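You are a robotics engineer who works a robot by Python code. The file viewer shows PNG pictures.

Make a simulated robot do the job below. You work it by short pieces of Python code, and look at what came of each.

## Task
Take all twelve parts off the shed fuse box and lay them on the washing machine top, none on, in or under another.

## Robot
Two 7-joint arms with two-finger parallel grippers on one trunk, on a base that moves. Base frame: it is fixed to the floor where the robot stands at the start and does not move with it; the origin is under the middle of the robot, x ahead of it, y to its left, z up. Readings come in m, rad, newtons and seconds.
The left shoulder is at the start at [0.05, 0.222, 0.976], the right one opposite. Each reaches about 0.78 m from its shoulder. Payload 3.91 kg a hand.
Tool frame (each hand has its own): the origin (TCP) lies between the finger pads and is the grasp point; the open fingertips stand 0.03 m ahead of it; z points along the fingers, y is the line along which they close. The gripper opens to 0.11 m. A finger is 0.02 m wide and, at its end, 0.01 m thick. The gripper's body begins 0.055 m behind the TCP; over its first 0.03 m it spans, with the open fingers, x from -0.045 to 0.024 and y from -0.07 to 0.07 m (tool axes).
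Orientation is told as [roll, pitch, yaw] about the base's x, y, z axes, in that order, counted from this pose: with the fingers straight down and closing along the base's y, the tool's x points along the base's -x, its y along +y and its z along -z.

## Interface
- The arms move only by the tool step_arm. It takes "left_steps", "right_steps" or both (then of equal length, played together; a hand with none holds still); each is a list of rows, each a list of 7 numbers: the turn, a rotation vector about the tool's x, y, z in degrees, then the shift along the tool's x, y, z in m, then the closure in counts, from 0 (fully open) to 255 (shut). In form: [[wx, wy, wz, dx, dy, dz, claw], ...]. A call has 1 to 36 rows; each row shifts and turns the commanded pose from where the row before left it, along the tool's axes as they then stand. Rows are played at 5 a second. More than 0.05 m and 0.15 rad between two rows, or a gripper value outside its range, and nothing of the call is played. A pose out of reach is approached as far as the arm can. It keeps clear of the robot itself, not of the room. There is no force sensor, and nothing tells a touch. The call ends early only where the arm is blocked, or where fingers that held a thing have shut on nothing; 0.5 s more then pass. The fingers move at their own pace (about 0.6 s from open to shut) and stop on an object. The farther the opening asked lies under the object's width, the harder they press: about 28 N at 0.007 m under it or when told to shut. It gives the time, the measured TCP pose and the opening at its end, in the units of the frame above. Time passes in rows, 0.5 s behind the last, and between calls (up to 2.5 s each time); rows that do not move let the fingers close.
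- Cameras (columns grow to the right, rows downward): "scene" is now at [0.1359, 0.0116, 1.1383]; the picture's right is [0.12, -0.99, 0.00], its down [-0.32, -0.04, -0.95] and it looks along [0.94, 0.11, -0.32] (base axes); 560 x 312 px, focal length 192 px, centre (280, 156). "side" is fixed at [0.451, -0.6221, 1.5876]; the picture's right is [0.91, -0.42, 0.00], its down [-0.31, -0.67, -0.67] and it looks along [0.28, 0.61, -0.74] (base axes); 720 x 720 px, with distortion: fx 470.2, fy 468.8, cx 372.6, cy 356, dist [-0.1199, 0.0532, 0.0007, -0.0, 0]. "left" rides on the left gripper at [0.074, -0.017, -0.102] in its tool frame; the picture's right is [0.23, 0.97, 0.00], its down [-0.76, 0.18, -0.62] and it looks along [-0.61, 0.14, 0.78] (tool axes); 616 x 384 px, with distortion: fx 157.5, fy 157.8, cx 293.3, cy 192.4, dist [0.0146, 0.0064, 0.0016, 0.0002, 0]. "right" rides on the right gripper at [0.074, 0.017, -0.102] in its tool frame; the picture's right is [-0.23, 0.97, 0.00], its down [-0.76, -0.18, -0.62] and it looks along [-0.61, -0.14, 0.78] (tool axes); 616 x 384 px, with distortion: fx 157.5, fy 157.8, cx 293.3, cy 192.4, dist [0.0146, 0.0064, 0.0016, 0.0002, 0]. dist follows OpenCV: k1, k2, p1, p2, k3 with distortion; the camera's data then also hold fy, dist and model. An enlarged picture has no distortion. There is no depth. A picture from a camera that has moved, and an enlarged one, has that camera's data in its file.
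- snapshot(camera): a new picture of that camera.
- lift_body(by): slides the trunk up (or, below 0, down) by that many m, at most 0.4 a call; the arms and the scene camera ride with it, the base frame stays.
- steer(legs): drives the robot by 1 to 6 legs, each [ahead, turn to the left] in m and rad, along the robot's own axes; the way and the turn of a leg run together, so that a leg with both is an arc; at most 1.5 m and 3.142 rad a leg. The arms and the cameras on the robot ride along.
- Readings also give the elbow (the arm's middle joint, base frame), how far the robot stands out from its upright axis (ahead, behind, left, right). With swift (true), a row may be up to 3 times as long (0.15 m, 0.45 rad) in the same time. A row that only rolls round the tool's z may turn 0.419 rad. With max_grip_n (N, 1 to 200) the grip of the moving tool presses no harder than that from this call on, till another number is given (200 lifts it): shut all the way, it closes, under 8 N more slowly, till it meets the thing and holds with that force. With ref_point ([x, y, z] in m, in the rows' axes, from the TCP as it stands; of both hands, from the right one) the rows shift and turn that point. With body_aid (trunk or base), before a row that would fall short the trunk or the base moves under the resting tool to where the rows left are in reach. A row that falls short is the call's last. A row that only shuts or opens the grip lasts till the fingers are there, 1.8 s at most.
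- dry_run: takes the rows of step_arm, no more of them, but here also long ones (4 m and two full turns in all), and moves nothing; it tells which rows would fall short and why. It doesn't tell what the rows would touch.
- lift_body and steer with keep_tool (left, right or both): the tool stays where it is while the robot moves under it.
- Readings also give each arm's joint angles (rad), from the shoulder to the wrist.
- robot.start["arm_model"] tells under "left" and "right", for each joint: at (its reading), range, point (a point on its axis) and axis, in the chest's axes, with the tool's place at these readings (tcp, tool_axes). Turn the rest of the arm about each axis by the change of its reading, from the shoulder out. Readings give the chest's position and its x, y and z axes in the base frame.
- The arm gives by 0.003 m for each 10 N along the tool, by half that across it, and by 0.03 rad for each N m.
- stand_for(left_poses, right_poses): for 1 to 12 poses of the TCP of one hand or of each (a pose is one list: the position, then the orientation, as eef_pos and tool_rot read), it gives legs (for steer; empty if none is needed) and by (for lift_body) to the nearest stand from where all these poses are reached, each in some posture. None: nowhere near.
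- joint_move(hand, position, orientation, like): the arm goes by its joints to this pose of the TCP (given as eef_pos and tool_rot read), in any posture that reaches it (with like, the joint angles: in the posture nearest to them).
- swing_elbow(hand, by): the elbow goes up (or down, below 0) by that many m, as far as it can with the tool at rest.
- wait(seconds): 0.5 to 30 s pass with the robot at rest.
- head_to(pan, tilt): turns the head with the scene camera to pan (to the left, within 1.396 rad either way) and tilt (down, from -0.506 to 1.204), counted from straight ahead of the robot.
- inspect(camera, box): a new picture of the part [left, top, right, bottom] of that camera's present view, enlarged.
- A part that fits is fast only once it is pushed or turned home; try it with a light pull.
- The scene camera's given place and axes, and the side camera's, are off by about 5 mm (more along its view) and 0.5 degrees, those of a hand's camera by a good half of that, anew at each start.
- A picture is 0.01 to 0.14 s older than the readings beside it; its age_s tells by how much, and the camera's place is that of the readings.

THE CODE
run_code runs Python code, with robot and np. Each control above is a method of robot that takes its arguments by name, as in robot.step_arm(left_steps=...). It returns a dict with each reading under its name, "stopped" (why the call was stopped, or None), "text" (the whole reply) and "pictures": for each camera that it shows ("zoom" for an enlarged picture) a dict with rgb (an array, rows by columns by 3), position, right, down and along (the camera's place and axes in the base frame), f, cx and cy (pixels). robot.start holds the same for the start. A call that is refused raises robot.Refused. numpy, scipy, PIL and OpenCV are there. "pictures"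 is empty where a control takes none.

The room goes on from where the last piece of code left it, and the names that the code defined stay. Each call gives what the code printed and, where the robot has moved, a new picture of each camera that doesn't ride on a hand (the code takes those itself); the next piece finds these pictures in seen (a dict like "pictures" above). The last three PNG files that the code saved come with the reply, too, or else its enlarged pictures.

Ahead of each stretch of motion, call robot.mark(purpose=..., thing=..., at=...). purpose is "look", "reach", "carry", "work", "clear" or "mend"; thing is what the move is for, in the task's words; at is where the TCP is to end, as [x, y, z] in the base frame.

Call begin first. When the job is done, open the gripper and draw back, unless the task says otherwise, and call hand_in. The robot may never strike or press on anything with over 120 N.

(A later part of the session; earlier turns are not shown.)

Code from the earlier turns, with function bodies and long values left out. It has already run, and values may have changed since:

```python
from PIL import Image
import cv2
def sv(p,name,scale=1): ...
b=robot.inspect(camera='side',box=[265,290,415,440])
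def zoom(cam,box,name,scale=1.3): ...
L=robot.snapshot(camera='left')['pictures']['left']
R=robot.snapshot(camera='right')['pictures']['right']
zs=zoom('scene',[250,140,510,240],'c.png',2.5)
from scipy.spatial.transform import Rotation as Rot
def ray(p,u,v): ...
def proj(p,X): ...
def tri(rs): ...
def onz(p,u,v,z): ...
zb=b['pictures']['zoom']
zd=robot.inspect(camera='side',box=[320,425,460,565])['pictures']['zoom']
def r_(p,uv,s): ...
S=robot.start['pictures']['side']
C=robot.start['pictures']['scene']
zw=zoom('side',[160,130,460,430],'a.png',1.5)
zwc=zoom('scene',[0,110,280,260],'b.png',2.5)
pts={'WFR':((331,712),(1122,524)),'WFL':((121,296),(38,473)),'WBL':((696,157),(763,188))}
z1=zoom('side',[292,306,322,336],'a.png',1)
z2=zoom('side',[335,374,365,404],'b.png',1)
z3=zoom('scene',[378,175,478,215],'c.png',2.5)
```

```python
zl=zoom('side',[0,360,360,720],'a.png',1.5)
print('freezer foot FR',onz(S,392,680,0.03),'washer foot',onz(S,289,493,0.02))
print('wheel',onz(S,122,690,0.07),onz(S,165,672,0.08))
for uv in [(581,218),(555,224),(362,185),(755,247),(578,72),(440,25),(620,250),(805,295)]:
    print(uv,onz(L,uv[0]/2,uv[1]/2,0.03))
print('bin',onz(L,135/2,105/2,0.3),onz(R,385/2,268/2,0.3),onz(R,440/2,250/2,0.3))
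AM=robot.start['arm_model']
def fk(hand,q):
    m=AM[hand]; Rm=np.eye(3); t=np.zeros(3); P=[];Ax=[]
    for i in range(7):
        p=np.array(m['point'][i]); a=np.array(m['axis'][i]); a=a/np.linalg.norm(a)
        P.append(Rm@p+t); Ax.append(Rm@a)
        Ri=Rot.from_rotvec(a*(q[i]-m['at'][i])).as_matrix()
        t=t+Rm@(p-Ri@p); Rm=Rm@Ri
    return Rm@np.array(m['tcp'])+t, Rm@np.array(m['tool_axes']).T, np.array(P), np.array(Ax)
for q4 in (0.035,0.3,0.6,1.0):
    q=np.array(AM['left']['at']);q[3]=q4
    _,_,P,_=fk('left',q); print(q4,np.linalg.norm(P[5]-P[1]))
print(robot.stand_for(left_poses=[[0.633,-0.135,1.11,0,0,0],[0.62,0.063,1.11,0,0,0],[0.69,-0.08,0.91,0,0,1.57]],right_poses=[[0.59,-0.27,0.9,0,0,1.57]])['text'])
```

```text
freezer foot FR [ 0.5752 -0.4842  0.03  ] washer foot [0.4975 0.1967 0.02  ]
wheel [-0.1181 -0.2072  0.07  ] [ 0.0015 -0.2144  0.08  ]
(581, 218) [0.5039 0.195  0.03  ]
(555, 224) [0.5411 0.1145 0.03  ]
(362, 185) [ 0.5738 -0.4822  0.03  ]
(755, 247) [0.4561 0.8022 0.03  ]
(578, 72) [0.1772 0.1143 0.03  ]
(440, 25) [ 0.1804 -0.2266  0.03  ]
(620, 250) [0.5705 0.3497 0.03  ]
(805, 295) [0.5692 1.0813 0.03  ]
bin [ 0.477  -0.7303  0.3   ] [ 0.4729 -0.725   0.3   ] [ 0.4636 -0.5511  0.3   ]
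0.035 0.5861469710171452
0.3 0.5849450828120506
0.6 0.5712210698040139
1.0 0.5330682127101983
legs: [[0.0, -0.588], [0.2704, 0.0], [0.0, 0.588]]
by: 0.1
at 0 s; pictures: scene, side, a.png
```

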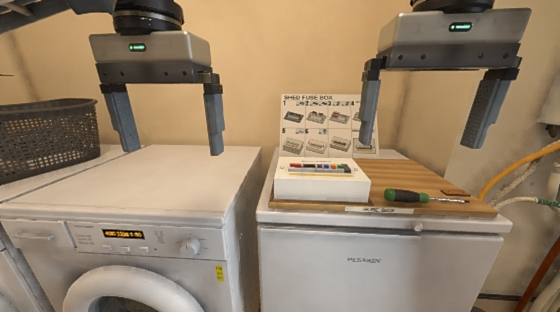

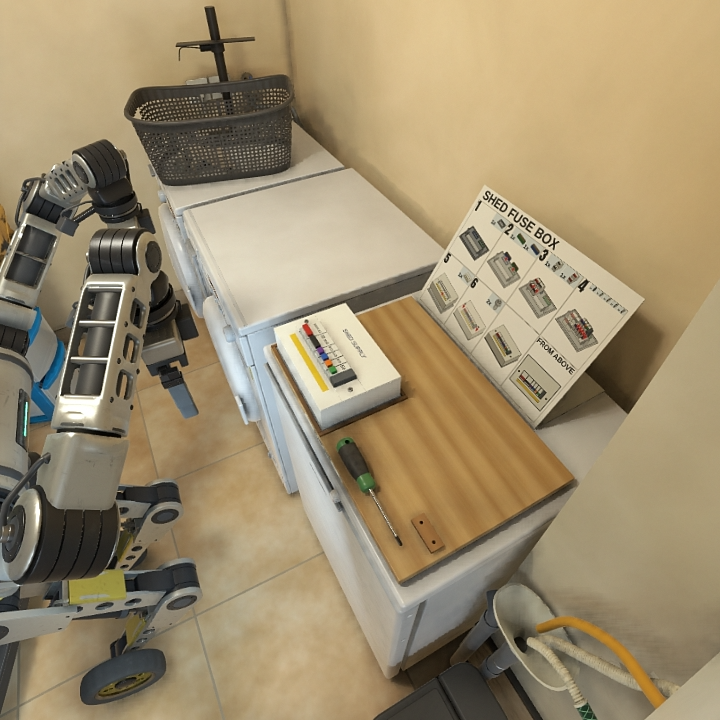

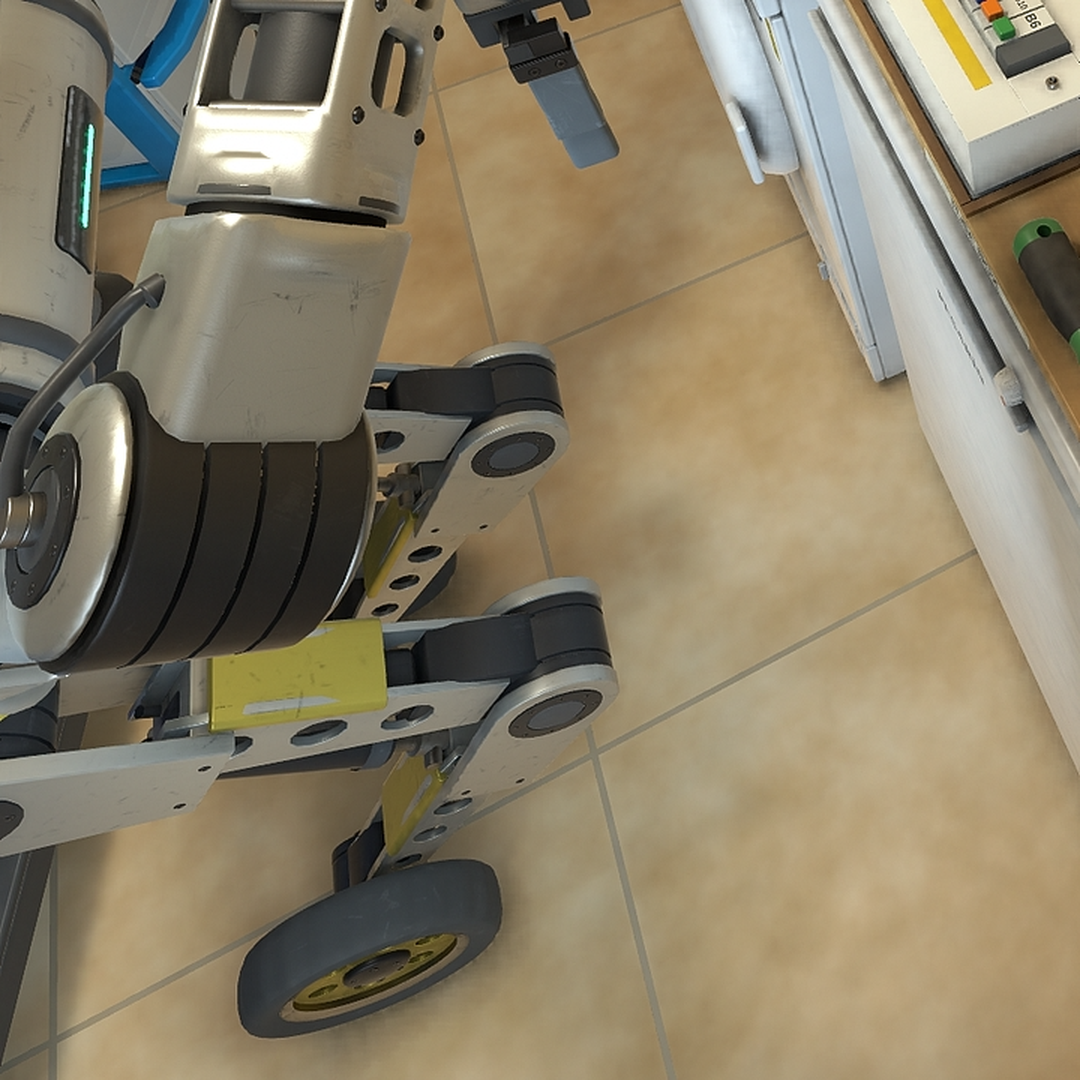

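```python
from scipy.optimize import least_squares
R0=np.diag([-1.,1,-1])
def rpy2R(r): return Rot.from_euler('xyz',r).as_matrix()@R0
def R2rpy(Rm): return Rot.from_matrix(Rm@R0.T).as_euler('xyz')
def Rz(a): return Rot.from_rotvec([0,0,a]).as_matrix()
def Rax(ax,a): ax=np.array(ax,float); return Rot.from_rotvec(ax/np.linalg.norm(ax)*a).as_matrix()
def ik(hand,p,Rm,chest,q0,w=0.003):
    rg=np.array(AM[hand]['range']); q0=np.clip(q0,rg[:,0]+1e-3,rg[:,1]-1e-3)
    def f(q):
        t,Rr,_,_=fk(hand,q)
        return np.r_[t+chest-p,0.3*Rot.from_matrix(Rr@Rm.T).as_rotvec(),w*(q-q0)]
    s=least_squares(f,q0,bounds=(rg[:,0],rg[:,1]))
    return s.x,np.linalg.norm(s.fun[:6]),fk(hand,s.x)[2][3]+chest
PSI=0.061
ch=np.array([0.23,0,0.977+0.24])
qL=np.array([1.5,0.9,-1.3,1.4,2.0,-1.6,0.]); qR=np.array([1.5,0.9,-1.3,1.4,-1.1,1.6,0.])
for n,p,y in [('sR',[0.633,-0.135,1.12],0),('sL',[0.62,0.063,1.12],0),('mod',[0.63,-0.11,0.93],1.63),('bar',[0.70,-0.08,0.91],1.63),('w1',[0.78,0.27,0.92],1.63),('w2',[0.77,0.45,0.92],1.63),('w3',[0.58,0.62,0.92],1.63)]:
    print(n,*ik('left',np.array(p),rpy2R([0,0,y]),ch,qL))
for n,p,Rm in [('pick',[0.592,-0.27,0.905],rpy2R([0,0,-1.51])),('ho',[0.60,-0.13,1.12],Rax([1,0,0],1.57)@rpy2R([0,0,-1.57])),('ho2',[0.63,-0.135,1.12],Rz(-.4)@Rax([1,0,0],1.57)@rpy2R([0,0,-1.57])),('cov',[0.627,0.22,0.93],Rax([1,0,0],.3)@rpy2R([0,0,-1.51]))]:
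    print(n,*ik('right',np.array(p),Rm,ch,qR))
zf1=zoom('side',[130,320,230,420],'a.png',1); zf2=zoom('scene',[345,50,525,155],'b.png',2)
def overlay(p,pts,name,scale=1,col=(255,0,0)):
    im=cv2.resize(p['rgb'],None,fx=scale,fy=scale,interpolation=cv2.INTER_CUBIC)
    for uv in np.atleast_2d(proj(p,np.array(pts))):
        if np.all(np.abs(uv)<5000): cv2.drawMarker(im,(int(round((uv[0]+.5)*scale-.5)),int(round((uv[1]+.5)*scale-.5))),col,cv2.MARKER_CROSS,9,1)
    Image.fromarray(im).save(name)
def fpts(st,h):
    w=st[h+'_width']/2; Rm=rpy2R(st[h+'_tool_rot'])
    return [np.array(st[h+'_eef_pos'])+Rm@[x,s*y,z] for s in(-1,1) for x in (-.01,.01) for y,z in ((w,.03),(w+.01,.03),(w,0),(w,-.03))]
overlay(zf1,fpts(robot.start,'right'),'a.png',1.5); overlay(zf2,fpts(robot.start,'right'),'b.png',2.5)
print('boiler edge', [tri([ray(S,*a_),ray(C,*b_)]) for a_,b_ in [((627,413),(450,165)),((575,490),(445,175))]])
```

```text
sR [ 1.8184 -0.201  -1.5577  1.1677  1.8086 -1.6317  1.3775] 6.731661320376133e-05 [0.5588 0.1432 1.2877]
sL [ 1.7783  0.4741 -1.5017  1.8396  1.7936 -1.6779  1.3838] 7.8585654246422e-05 [0.5477 0.3403 1.2748]
mod [ 1.7505 -0.242  -2.1454  1.2873  1.9578 -1.0481  3.002 ] 0.00031078093351491655 [0.5623 0.1346 1.2572]
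bar [ 1.317  -0.1051 -1.6016  1.0204  1.3565 -1.437   2.7735] 0.000139890343052824 [0.5643 0.1711 1.1426]
w1 [ 1.3455  0.6565 -1.5441  1.1473  1.453  -1.3968  2.1285] 0.00011592978131249282 [0.5218 0.388  1.1621]
w2 [ 1.3572  0.84   -1.5743  0.8416  1.5729 -1.3547  1.6315] 8.179424801358765e-05 [0.4887 0.4305 1.1717]
w3 [ 1.2235  1.4726 -1.5657  1.1748  1.6746 -1.2443  1.3149] 9.086047459853886e-05 [0.3262 0.5164 1.2004]
pick [ 1.2509  1.1412 -1.6325  2.0492 -1.858   1.3233 -0.6833] 5.741060183182013e-05 [ 0.4145 -0.4845  1.1711]
ho [ 0.2649  0.7928 -0.2002  2.0071 -0.8656  1.1297 -1.1191] 0.00013862930696152887 [ 0.3544 -0.4314  1.0178]
ho2 [ 0.0867  0.719  -0.0491  2.1836 -1.2489  0.8237 -0.8653] 0.00015211236915728304 [ 0.3194 -0.4175  0.9949]
cov [ 1.3521 -0.3153 -1.6787  1.0282 -1.6636  1.1377 -0.2846] 8.134676832932123e-05 [ 0.5498 -0.111   1.1549]
boiler edge [(array([ 0.9034, -0.4684,  0.9569]), [103.4, 103.4]), (array([ 0.862 , -0.4771,  0.8737]), [43.3, 43.3])]
at 0 s; pictures: a.png, b.png
```

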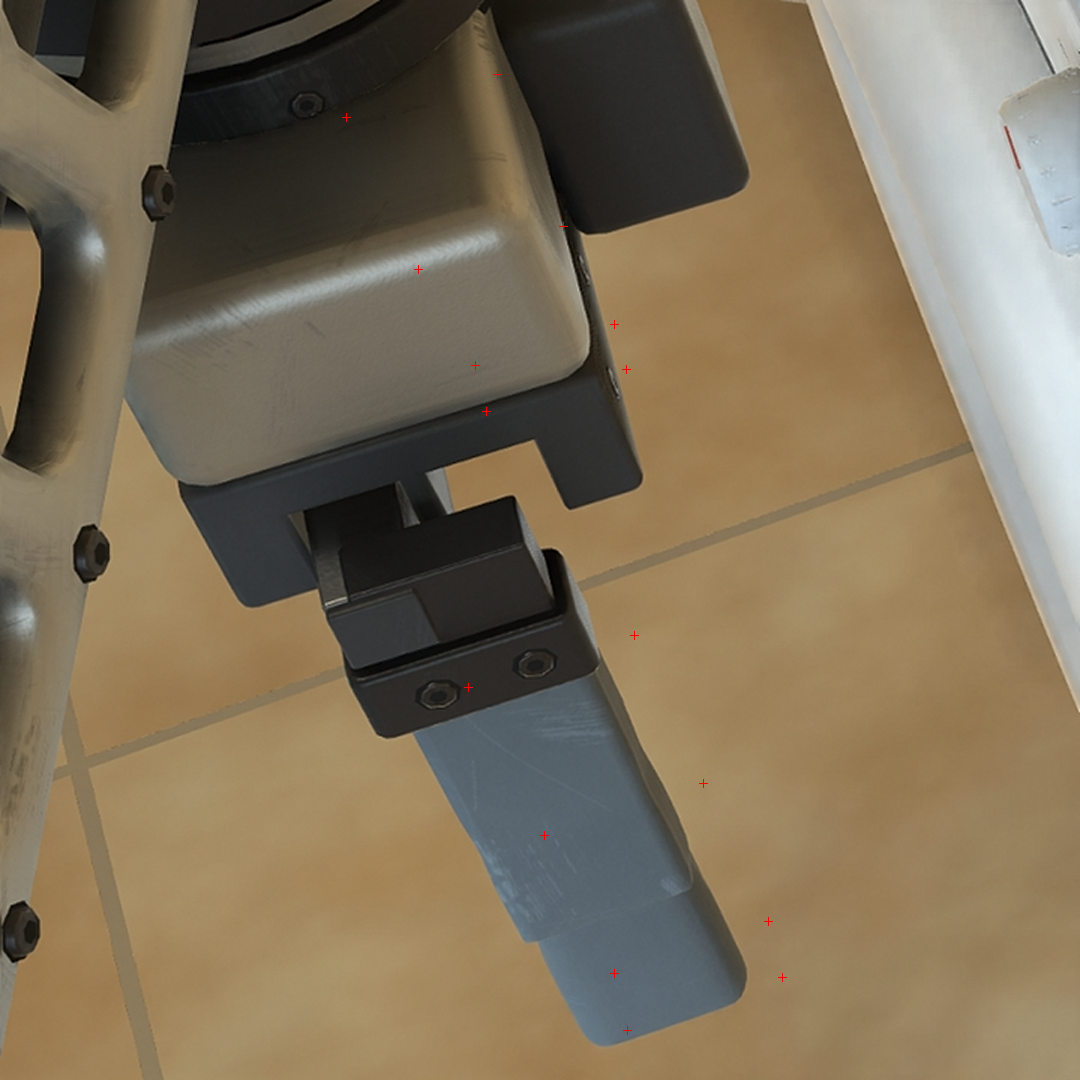

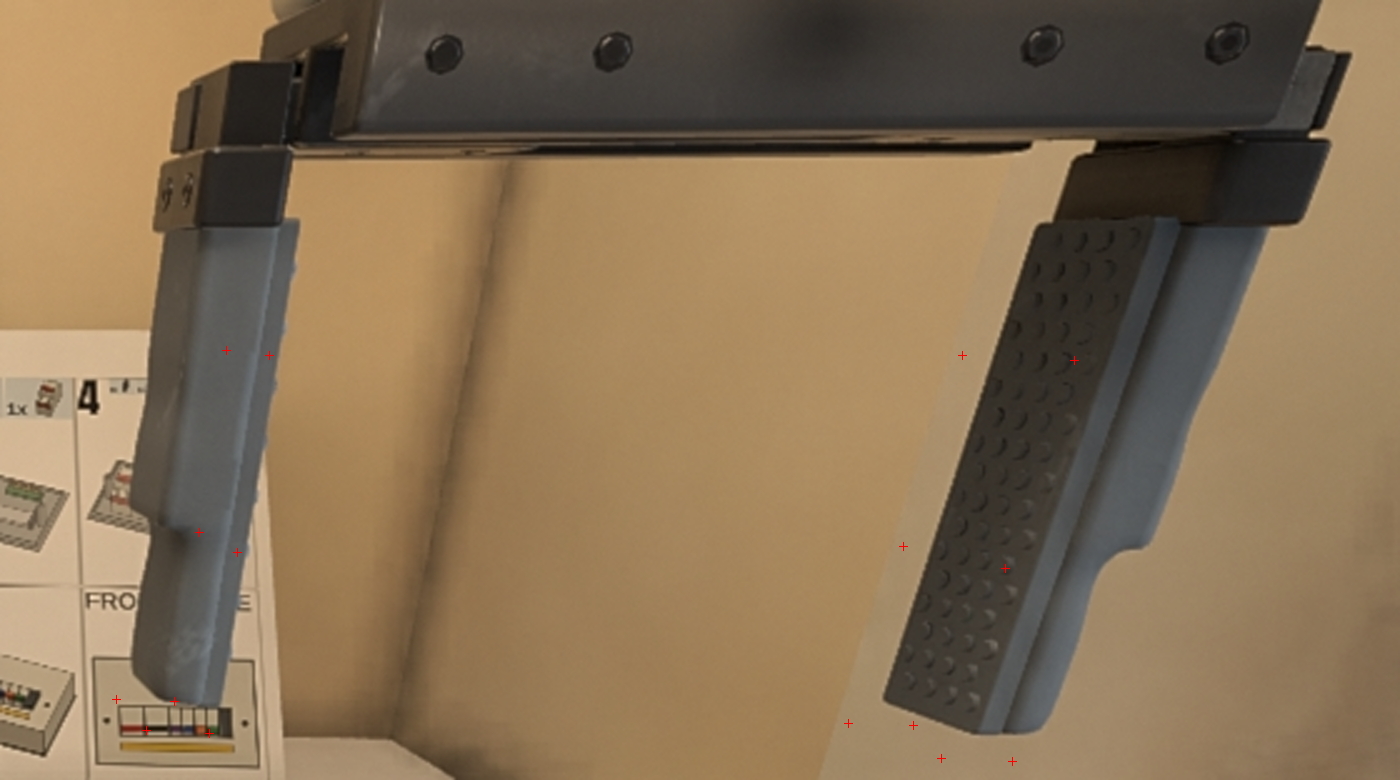

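```python
def Z(cam,box): return robot.inspect(camera=cam,box=[float(x) for x in box])['pictures']['zoom']
cal0=dict(st=robot.start,box=Z('scene',[270,150,375,205]),fR=zf2,fL=Z('scene',[85,50,265,160]),sideR=zf1,L=L,R=R,
          Lz=Z('left',[80,130,260,240]),Rz=Z('right',[220,140,420,240]))
robot.mark(purpose='reach',thing='screwdriver',at=[0.592,-0.27,0.905])
st=robot.lift_body(by=0.24); print(st['stopped'])
st=robot.steer(legs=[[0.23,0.0]]); print(st['stopped'])
st=robot.head_to(pan=0.0,tilt=0.95); print(st['text'])
```

```text
None
None
t: 6.5
left_eef_pos: [0.5874, 0.1821, 1.3257]
left_tool_rot: [0.001, -0.001, 0.002]
left_width: 0.11
left_joint angles: [2.332, 0.702, -1.562, 1.62, 2.22, -2.009, 1.073]
left_elbow: [0.4515, 0.4, 1.3833]
right_eef_pos: [0.6099, -0.1249, 1.3401]
right_tool_rot: [0.0, -0.001, -0.002]
right_width: 0.11
right_joint angles: [2.292, 0.494, -1.52, 1.431, -0.949, 2.011, -2.04]
right_elbow: [0.4787, -0.3478, 1.396]
trunk travel left (down, up): [-0.458, 0.024]
robot x, y, heading: [0.2267, 0.0019, 0.003]
stands out: [0.429, 0.293, 0.461, 0.409]
chest position: [0.2264, 0.0002, 1.2167]
chest axes: [[1.0, 0.0, 0.0], [0.0, 1.0, 0.0], [0.0, 0.0, 1.0]]
head pan, tilt: [-0.002, 0.949]
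at 7 s; pictures: scene, side, 023_zoom.png, 024_zoom.png, 025_zoom.png
```

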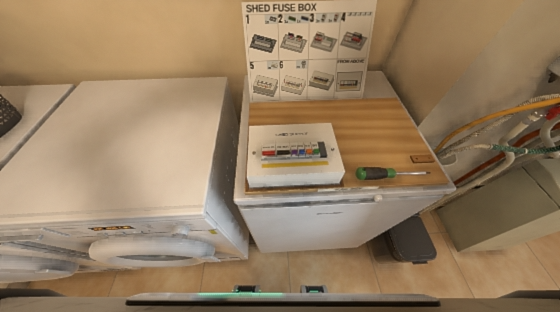

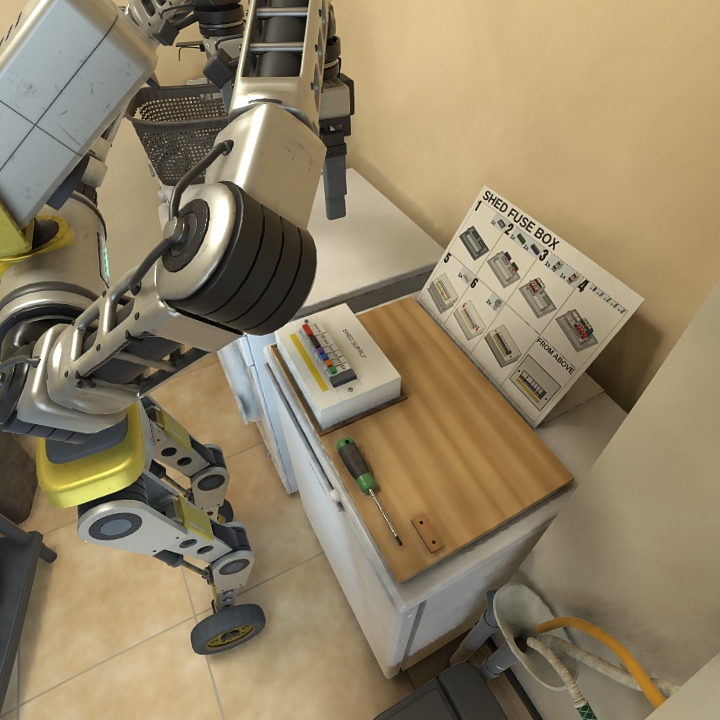

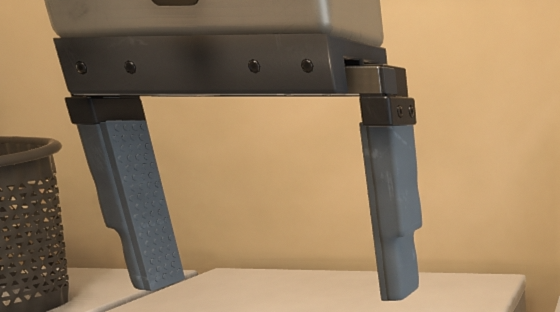

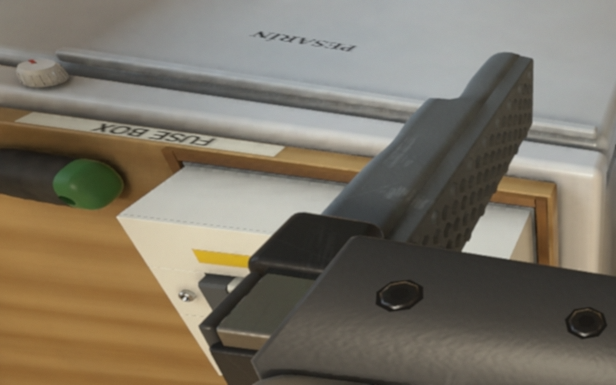

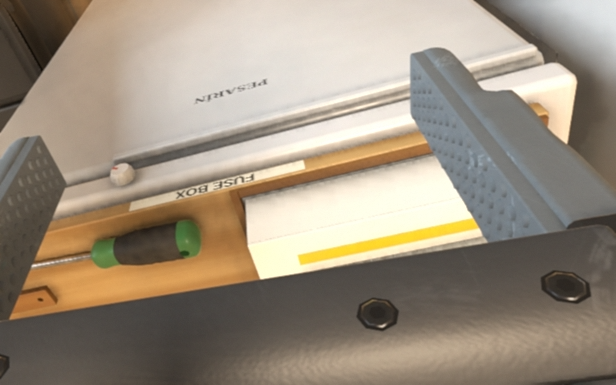

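```python
def Zat(cam,X,half,asp=None):
    p=robot.snapshot(camera=cam)['pictures'][cam]
    u,v=proj(p,X); h,w=p['rgb'].shape[:2]; hh=half*h/w
    return Z(cam,[max(0,u-half),max(0,v-hh),min(w,u+half),min(h,v+hh)])
cal1=dict(st=st,box=Zat('scene',[0.635,-0.035,0.93],62),sd=Zat('scene',[0.605,-0.31,0.88],50),Rz=Zat('right',[0.62,-0.16,0.9],90),Lz=Zat('left',[0.62,-0.13,0.9],90))
sv(cal1['box'],'a.png',2.5); sv(cal1['sd'],'b.png',2.5); sv(cal1['Rz'],'c.png',2.5)
```

```text
at 7 s; pictures: a.png, b.png, c.png
```

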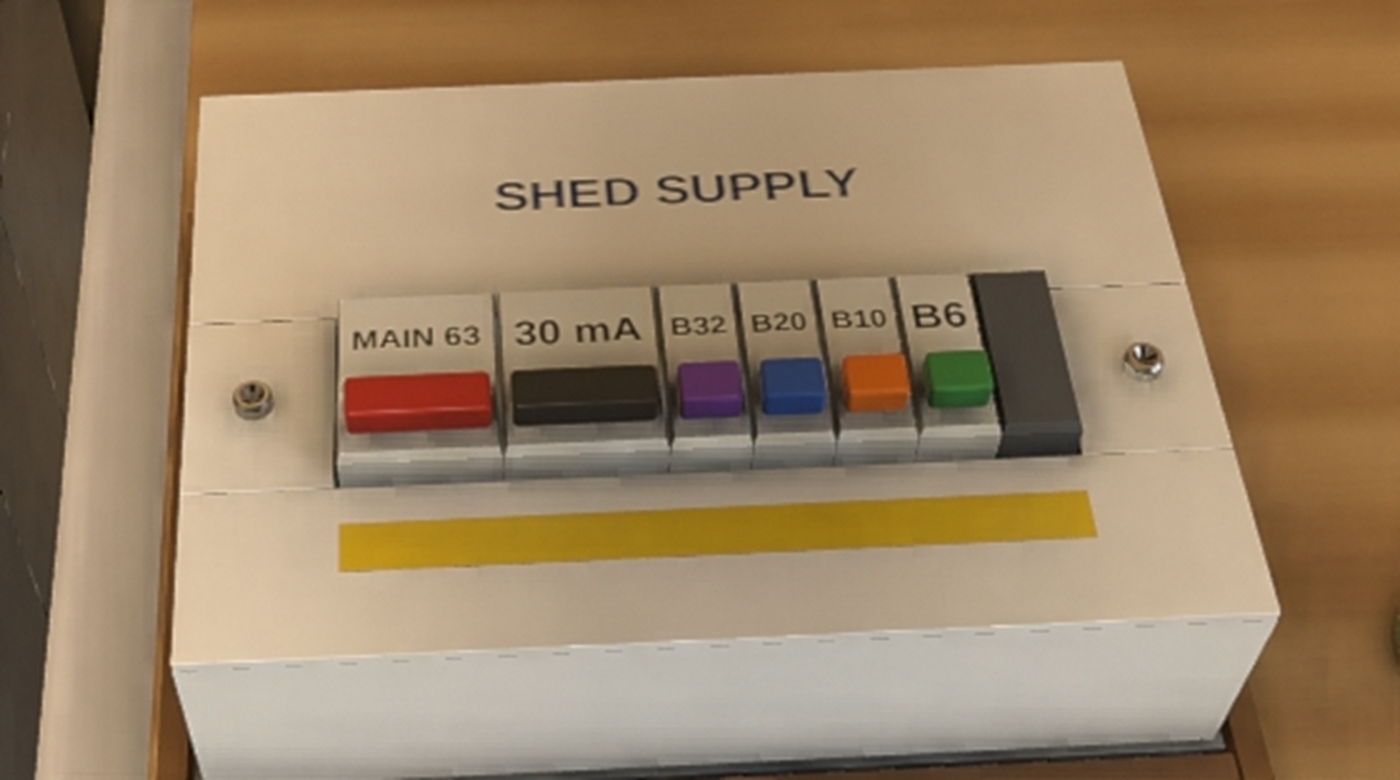

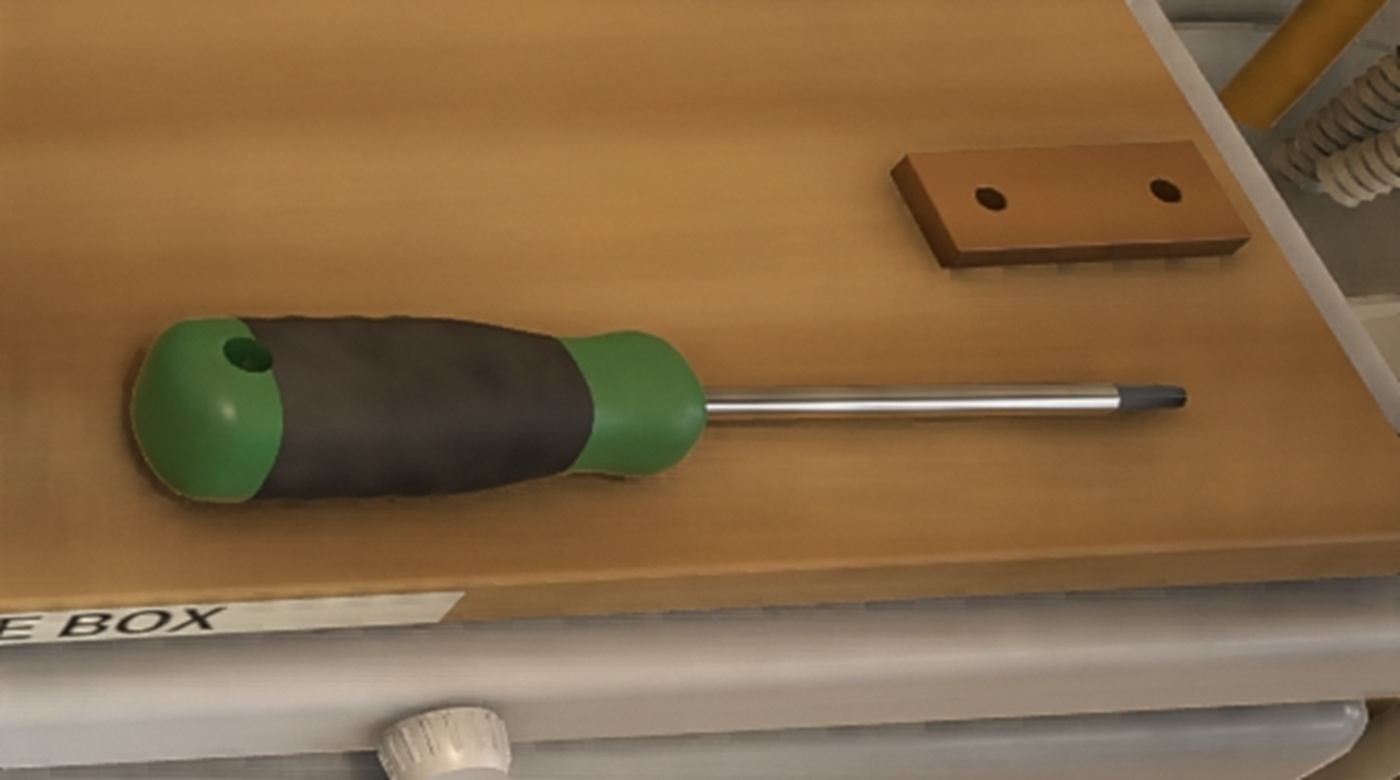

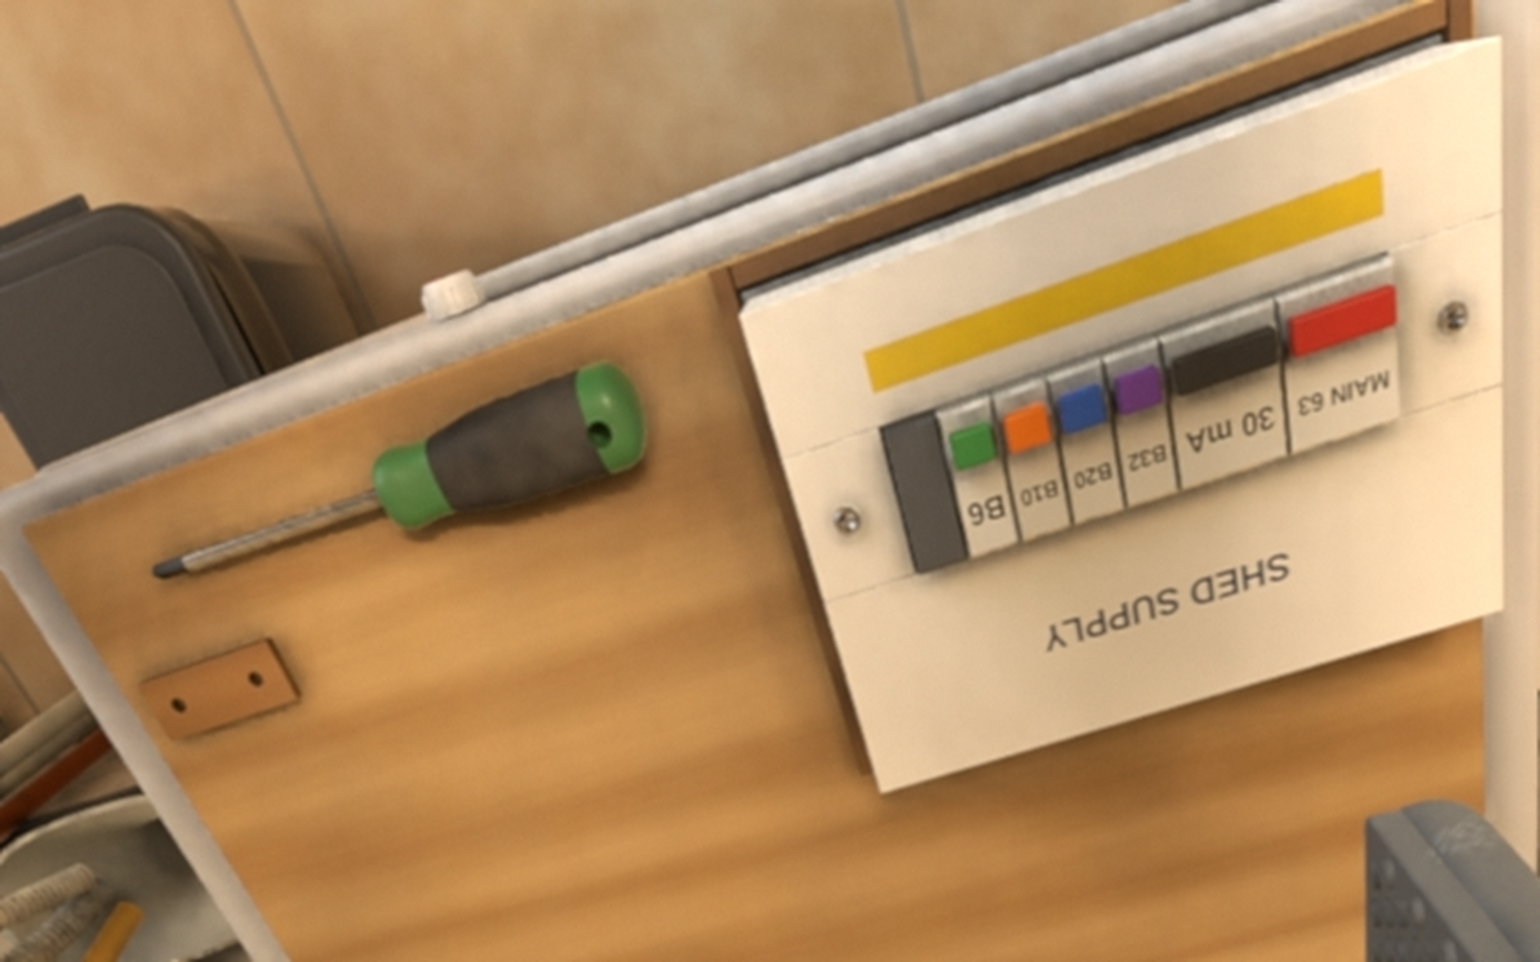

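```python
sv(cal1['Lz'],'a.png',2.5); sv(cal0['box'],'b.png',2.5); sv(cal0['Rz'],'c.png',2.5)
```

```text
at 7 s; pictures: a.png, b.png, c.png
```

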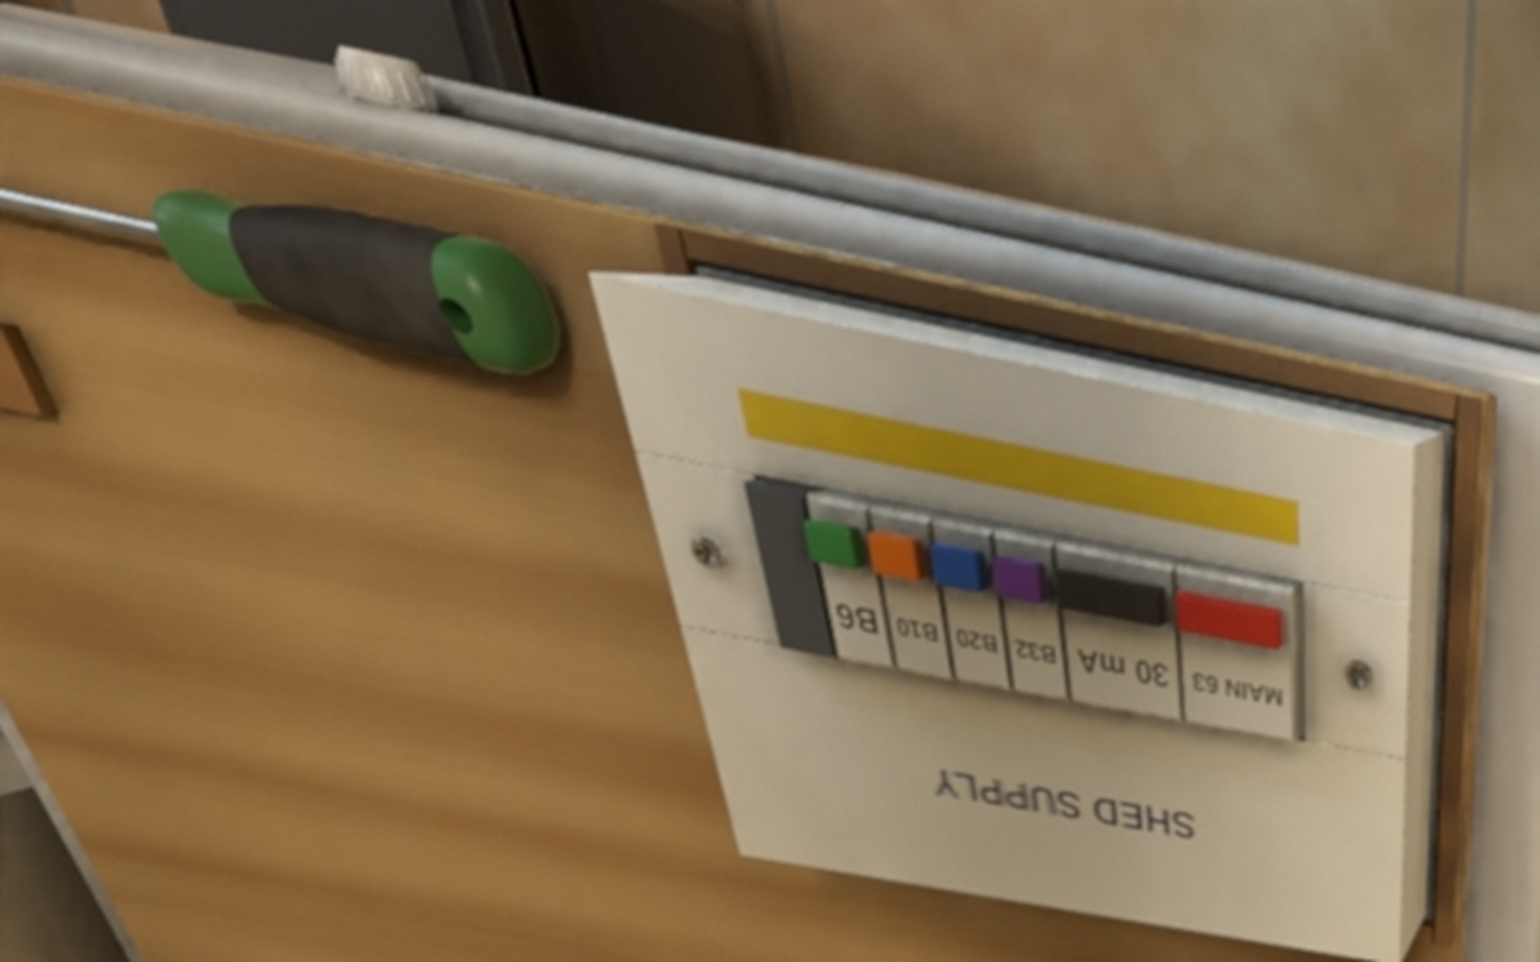

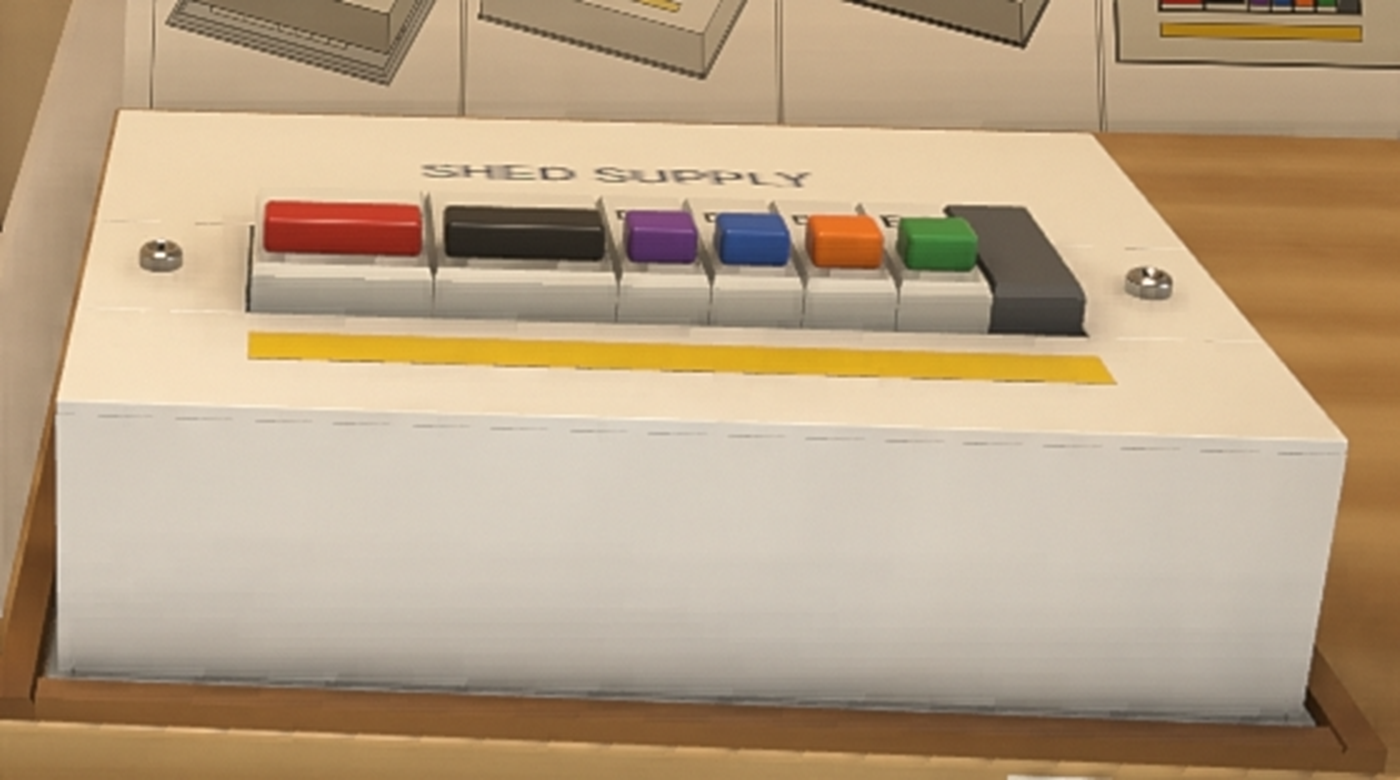

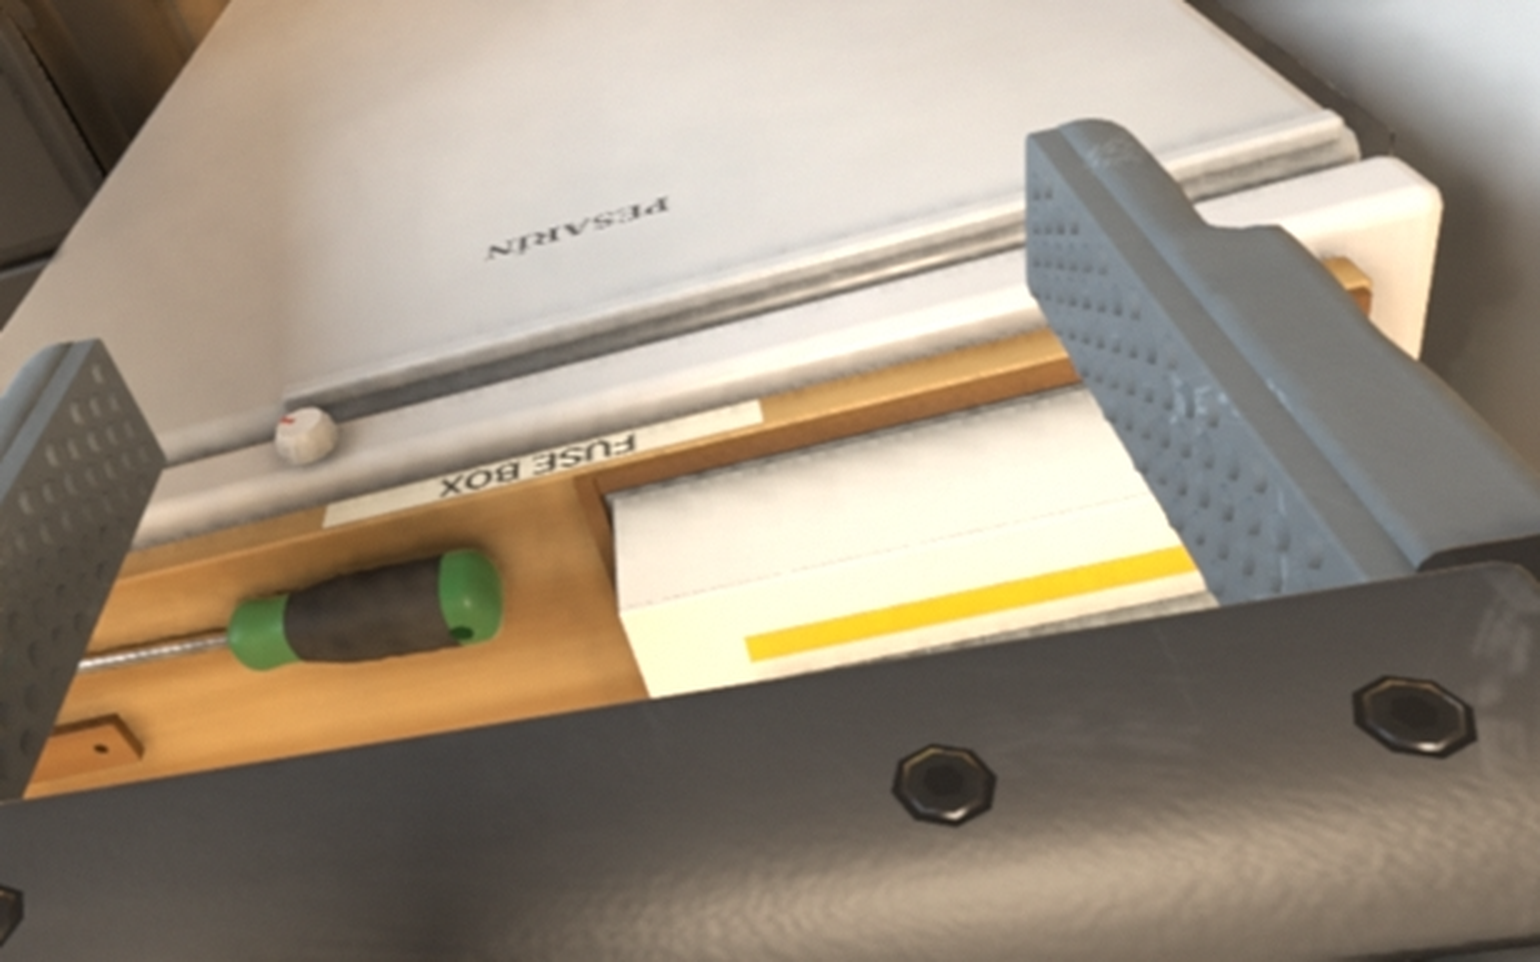

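```python
OBS=[]  # (cam, shot id, pic, name, u, v, state)
def add(cam,shot,p,s,d,st=None):
    for k,uv in d.items(): OBS.append((cam,shot,{a:b for a,b in p.items() if a!='rgb'},k,(uv[0]+.5)/s-.5,(uv[1]+.5)/s-.5,st))
s0=robot.start
add('side',0,zb,1.5,dict(FL=(67,275),FR=(401,866),BR=(977,623),BL=(581,96),y1=(180,324),y2=(220,311),y3=(463,715),y4=(421,732)))
add('side',0,z1,1,dict(sL=(351,355)));add('side',0,z2,1,dict(sR=(364,357)))
add('side',0,zd,1.5,dict(tip=(625,923),blk=(586,848),h1=(774,742),h2=(870,895),hole=(218,127),neck=(391,489)))
add('side',0,zw,1.5,dict(WFR=(331,712),WFL=(121,296),WBL=(696,157)))
add('scene',0,zwc,2.5,dict(WFR=(1122,524),WFL=(38,473),WBL=(763,188)))
add('scene',0,cal0['box'],2.5,dict(FL=(56,402),FR=(1347,440),BR=(1092,133),BL=(119,110),y1=(248,358),y2=(248,331),y3=(1100,357),y4=(1116,384),sL=(161,245),sR=(1150,272)))
add('scene',0,z3,2.5,dict(tip=(1289,484),blk=(1204,477),h1=(989,343),h2=(1187,349),hole=(190,305)))
add('scene',1,cal1['box'],2.5,dict(FL=(171,663),FR=(1279,612),BR=(1122,61),BL=(201,97),y1=(339,572),y2=(339,524),y3=(1087,490),y4=(1097,536),sL=(252,393),sR=(1145,355)))
add('scene',1,cal1['sd'],2.5,dict(tip=(1186,396),blk=(1117,398),h1=(990,198),h2=(1165,190),hole=(248,354)))
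add('right',1,cal1['Rz'],2.5,dict(FL=(1501,37),FR=(739,315),BR=(881,793),BL=(1502,609),y1=(1381,169),y2=(1383,215),y3=(875,393),y4=(863,352),sL=(1455,317),sR=(847,521),tip=(153,572),blk=(185,563),h1=(255,679),h2=(178,705),hole=(599,434)))
add('left',1,cal1['Lz'],2.5,dict(FL=(1415,444),FR=(589,271),BR=(740,854),y1=(1298,502),y2=(1299,546),y3=(748,436),y4=(738,389),sL=(1358,675),sR=(704,552),hole=(455,315)))
add('right',0,cal0['Rz'],2.5,dict(FR=(619,613),y4=(745,637),y3=(752,662),h1=(101,748),hole=(461,633)))
add('right',0,cal0['Rz'],2.5,{'right:pn':(1028,135),'right:pf':(1028,293),'right:mn':(102,339),'right:mf':(166,463),'right:b3':(943,784),'right:b4':(1414,716)},s0)
add('right',0,R,2,{'right:b1':(345,509),'right:b2':(434,495)},s0)
add('left',0,L,2,{'left:b3':(729,477),'left:b4':(809,489),'left:pn':(709,341),'left:pf':(690,372)},s0)
add('left',0,cal0['Lz'],1,{'left:b1':(399,296),'left:b2':(586,322),'left:mn':(533,58),'FR':(117,216),'y4':(191,249),'y3':(199,263)},s0)
add('scene',0,cal0['fR'],2.5,{'right:b4':(443,53),'right:b3':(613,51),'right:b2':(1042,45),'right:b1':(1227,42),'right:mf':(884,700),'right:mn':(978,735),'right:pn':(220,707)},s0)
add('scene',0,cal0['fL'],1,{'left:b4':(81,67),'left:b3':(130,67),'left:b2':(254,66),'left:b1':(307,64.5)},s0)
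add('side',0,zf1,1.5,{'right:mo':(672,1027)},s0)
TP0=dict(pn=[.01,.055,.03],pf=[-.01,.055,.03],mn=[.01,-.055,.03],mf=[-.01,-.055,.03],mo=[0,-.0645,.029],b1=[.024,-.047,-.07],b2=[.024,-.026,-.07],b3=[.024,.026,-.07],b4=[.024,.047,-.07])
TPS={k:(.01 if k[0]=='b' else .0007) for k in TP0}
CAMS=['side','scene','left','right']
def camR(p): 
    M=np.array([p['right'],p['down'],p['along']]).T; U,_,V=np.linalg.svd(M); return U@V
def corr(p,e):
    M=camR(p); q=dict(p); q['position']=np.array(p['position'])+M@e[:3]; M=M@Rot.from_rotvec(e[3:]).as_matrix()
    q['right'],q['down'],q['along']=M.T; return q
def BA():
    global CE,W,TP,SE
    wn=sorted({o[3] for o in OBS if ':' not in o[3]}); wn=[k for k in wn if len({(o[0],o[1]) for o in OBS if o[3]==k})>1]
    obs=[o for o in OBS if ':' in o[3] or o[3] in wn]
    sh=sorted({(o[0],o[1]) for o in obs if o[0]!='side'}); tn=list(TP0)
    W0=np.array([tri([ray(o[2],o[4],o[5]) for o in obs if o[3]==k])[0] for k in wn])
    x0=np.r_[np.zeros(24+6*len(sh)),W0.ravel(),np.array([TP0[k] for k in tn]).ravel()]
    pre=[(camR(o[2]),np.array(o[2]['position']),camR(o[2]).T@ray(o[2],o[4],o[5])[1]) for o in obs]
    tl=[(np.array(o[6][o[3].split(':')[0]+'_eef_pos']),rpy2R(o[6][o[3].split(':')[0]+'_tool_rot'])) if ':' in o[3] else None for o in obs]
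    def un(x):
        i=24+6*len(sh); j=i+3*len(wn)
        return dict(zip(CAMS,x[:24].reshape(4,6))),dict(zip(sh,x[24:i].reshape(-1,6))),dict(zip(wn,x[i:j].reshape(-1,3))),dict(zip(tn,x[j:].reshape(-1,3)))
    def f(x):
        ce,se,w,tp=un(x); r=[]
        for o,(M,c,d),t in zip(obs,pre,tl):
            own=o[3].startswith(o[0]+':')
            e=ce[o[0]]+(0 if own else se.get((o[0],o[1]),0))
            X=w[o[3]] if t is None else t[0]+t[1]@tp[o[3].split(':')[1]]
            v=M.T@(X-c)-e[:3]; v=v-np.cross(e[3:],v); n=np.linalg.norm(v)
            sg=np.hypot(0.8/o[2]['f'],(0.004 if o[3][0]=='W' else 0.0006 if (t is not None and not own) else 0.0002)/n)
            r+=list((v/n-d)/sg)
        for k in CAMS: r+=list(ce[k]/(np.array([.003,.003,.005,.005,.005,.005])*(1 if k[0]=='s' else .6)))
        for k in sh: r+=list(se[k]/np.array([.0006]*3+[.0015 if k[0]=='scene' else .0012]*3))
        for k in tn: r+=list((tp[k]-TP0[k])/TPS[k])
        zz=[w[k][2] for k in ('FL','FR','BL','BR','y1','y2','y3','y4')]; r+=list((zz-np.mean(zz))/.0002)
        return np.array(r)
    s=least_squares(f,x0,x_scale=0.003,loss='soft_l1',f_scale=2); CE,SE,W,TP=un(s.x)
    rr=np.linalg.norm(s.fun[:3*len(obs)].reshape(-1,3),axis=1); print('rms',rr.std(),[(obs[i][0],obs[i][1],obs[i][3],round(rr[i],1)) for i in np.argsort(-rr)[:5]])
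    for k in CE: print(k,CE[k]*1000)
BA()
for k in W: print(k,W[k])
for k in TP: print(k,TP[k])
print(SE)
```

```text
rms 0.34250766002532573 [('scene', 0, 'blk', np.float64(1.8)), ('side', 0, 'blk', np.float64(1.8)), ('left', 0, 'left:pn', np.float64(1.7)), ('side', 0, 'y1', np.float64(1.5)), ('scene', 0, 'FL', np.float64(1.3))]
side [-0.0322 -3.1466  3.8884 -2.21    3.1038  1.9452]
scene [-1.3327  3.7448  2.0876 -5.2286 -1.7576 -4.4228]
left [-0.6375  1.3538 -4.5442 -0.427   0.5913  2.1453]
right [ 1.4268  0.6664  0.9874 -0.115  -0.2848  2.4872]
BL [0.7191 0.0882 0.9281]
BR [ 0.7324 -0.1425  0.9282]
FL [0.5585 0.0791 0.9281]
FR [ 0.5717 -0.1514  0.9281]
WBL [1.0443 0.8178 0.8489]
WFL [0.4858 0.7836 0.8505]
WFR [0.5173 0.197  0.8495]
blk [ 0.6014 -0.3865  0.8754]
h1 [ 0.6477 -0.3825  0.8743]
h2 [ 0.6498 -0.4184  0.8746]
hole [ 0.5954 -0.2118  0.8991]
sL [0.6247 0.0673 0.9321]
sR [ 0.6363 -0.1324  0.9322]
tip [ 0.6026 -0.4021  0.8733]
y1 [0.581  0.0459 0.9282]
y2 [0.5929 0.0466 0.9282]
y3 [ 0.6021 -0.1151  0.9283]
y4 [ 0.5905 -0.1157  0.9282]
pn [0.01   0.056  0.0301]
pf [-0.0099  0.0558  0.0298]
mn [ 0.0097 -0.0557  0.0301]
mf [-0.0098 -0.0559  0.03  ]
mo [ 0.0004 -0.065   0.0293]
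b1 [ 0.0236 -0.0458 -0.0642]
b2 [ 0.0237 -0.0252 -0.064 ]
b3 [ 0.0233  0.0251 -0.0638]
b4 [ 0.0232  0.0461 -0.0637]
{('left', 0): array([-0.0001,  0.0002, -0.0001, -0.0002, -0.0002, -0.0003]), ('left', 1): array([ 0.0003, -0.0002, -0.    ,  0.0004,  0.0005,  0.0005]), ('right', 0): array([-0.0003,  0.0003, -0.    , -0.0005, -0.0006, -0.    ]), ('right', 1): array([ 0.0005,  0.0001, -0.0001, -0.0001,  0.0007,  0.0005]), ('scene', 0): array([-0.    ,  0.0001,  0.0004, -0.0006, -0.0003, -0.0003]), ('scene', 1): array([-0.    , -0.    , -0.0003,  0.0002,  0.0001, -0.0001])}
at 7 s; pictures: none, as the robot has not moved
```

```python
def C_(cam,p,shot=None): return corr(p,CE[cam]+SE.get((cam,shot),0))
def ZC(cam,X,half): return C_(cam,Zat(cam,X,half),1 if cam=='scene' else None)
def line3(views):
    N=[];b=[]
    for p,s,a1,a2 in views:
        o,d1=r_(p,a1,s);_,d2=r_(p,a2,s);n=np.cross(d1,d2);n/=np.linalg.norm(n);N.append(n);b.append(n@o)
    N=np.array(N);d=np.linalg.svd(N)[2][-1];return d,N,np.array(b)
vs=[(C_('side',zd),1.5,(391,489),(586,848)),(C_('scene',z3,0),2.5,(720,432),(1204,477)),(C_('scene',cal1['sd'],1),2.5,(706,405),(1117,398)),(C_('right',cal1['Rz'],1),2.5,(375,501),(185,563))]
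d,N,bb=line3(vs); d*=np.sign(d[1]); print(d,N@W['tip']-bb)
tip0=W['tip'].copy(); ax0=d
e1=np.cross(d,[0,0,1]);e1/=np.linalg.norm(e1);e2=np.cross(e1,d)
pts=[tip0+d*s for s in np.arange(0,0.211,0.01)]
def sil(p,X,r):
    n=np.cross(X-p['position'],d);n/=np.linalg.norm(n);return [X+n*r,X-n*r]
for (p,s,_,_),nm in zip([vs[1],vs[2],vs[3]],'abc'):
    overlay(p,pts+sum([sil(p,X,0.017) for X in pts[10:]],[]),nm+'.png',s)
```

```text
[-0.0456  0.9975  0.0542] [ 0.0003 -0.     -0.0001  0.    ]
at 7 s; pictures: a.png, b.png, c.png
```

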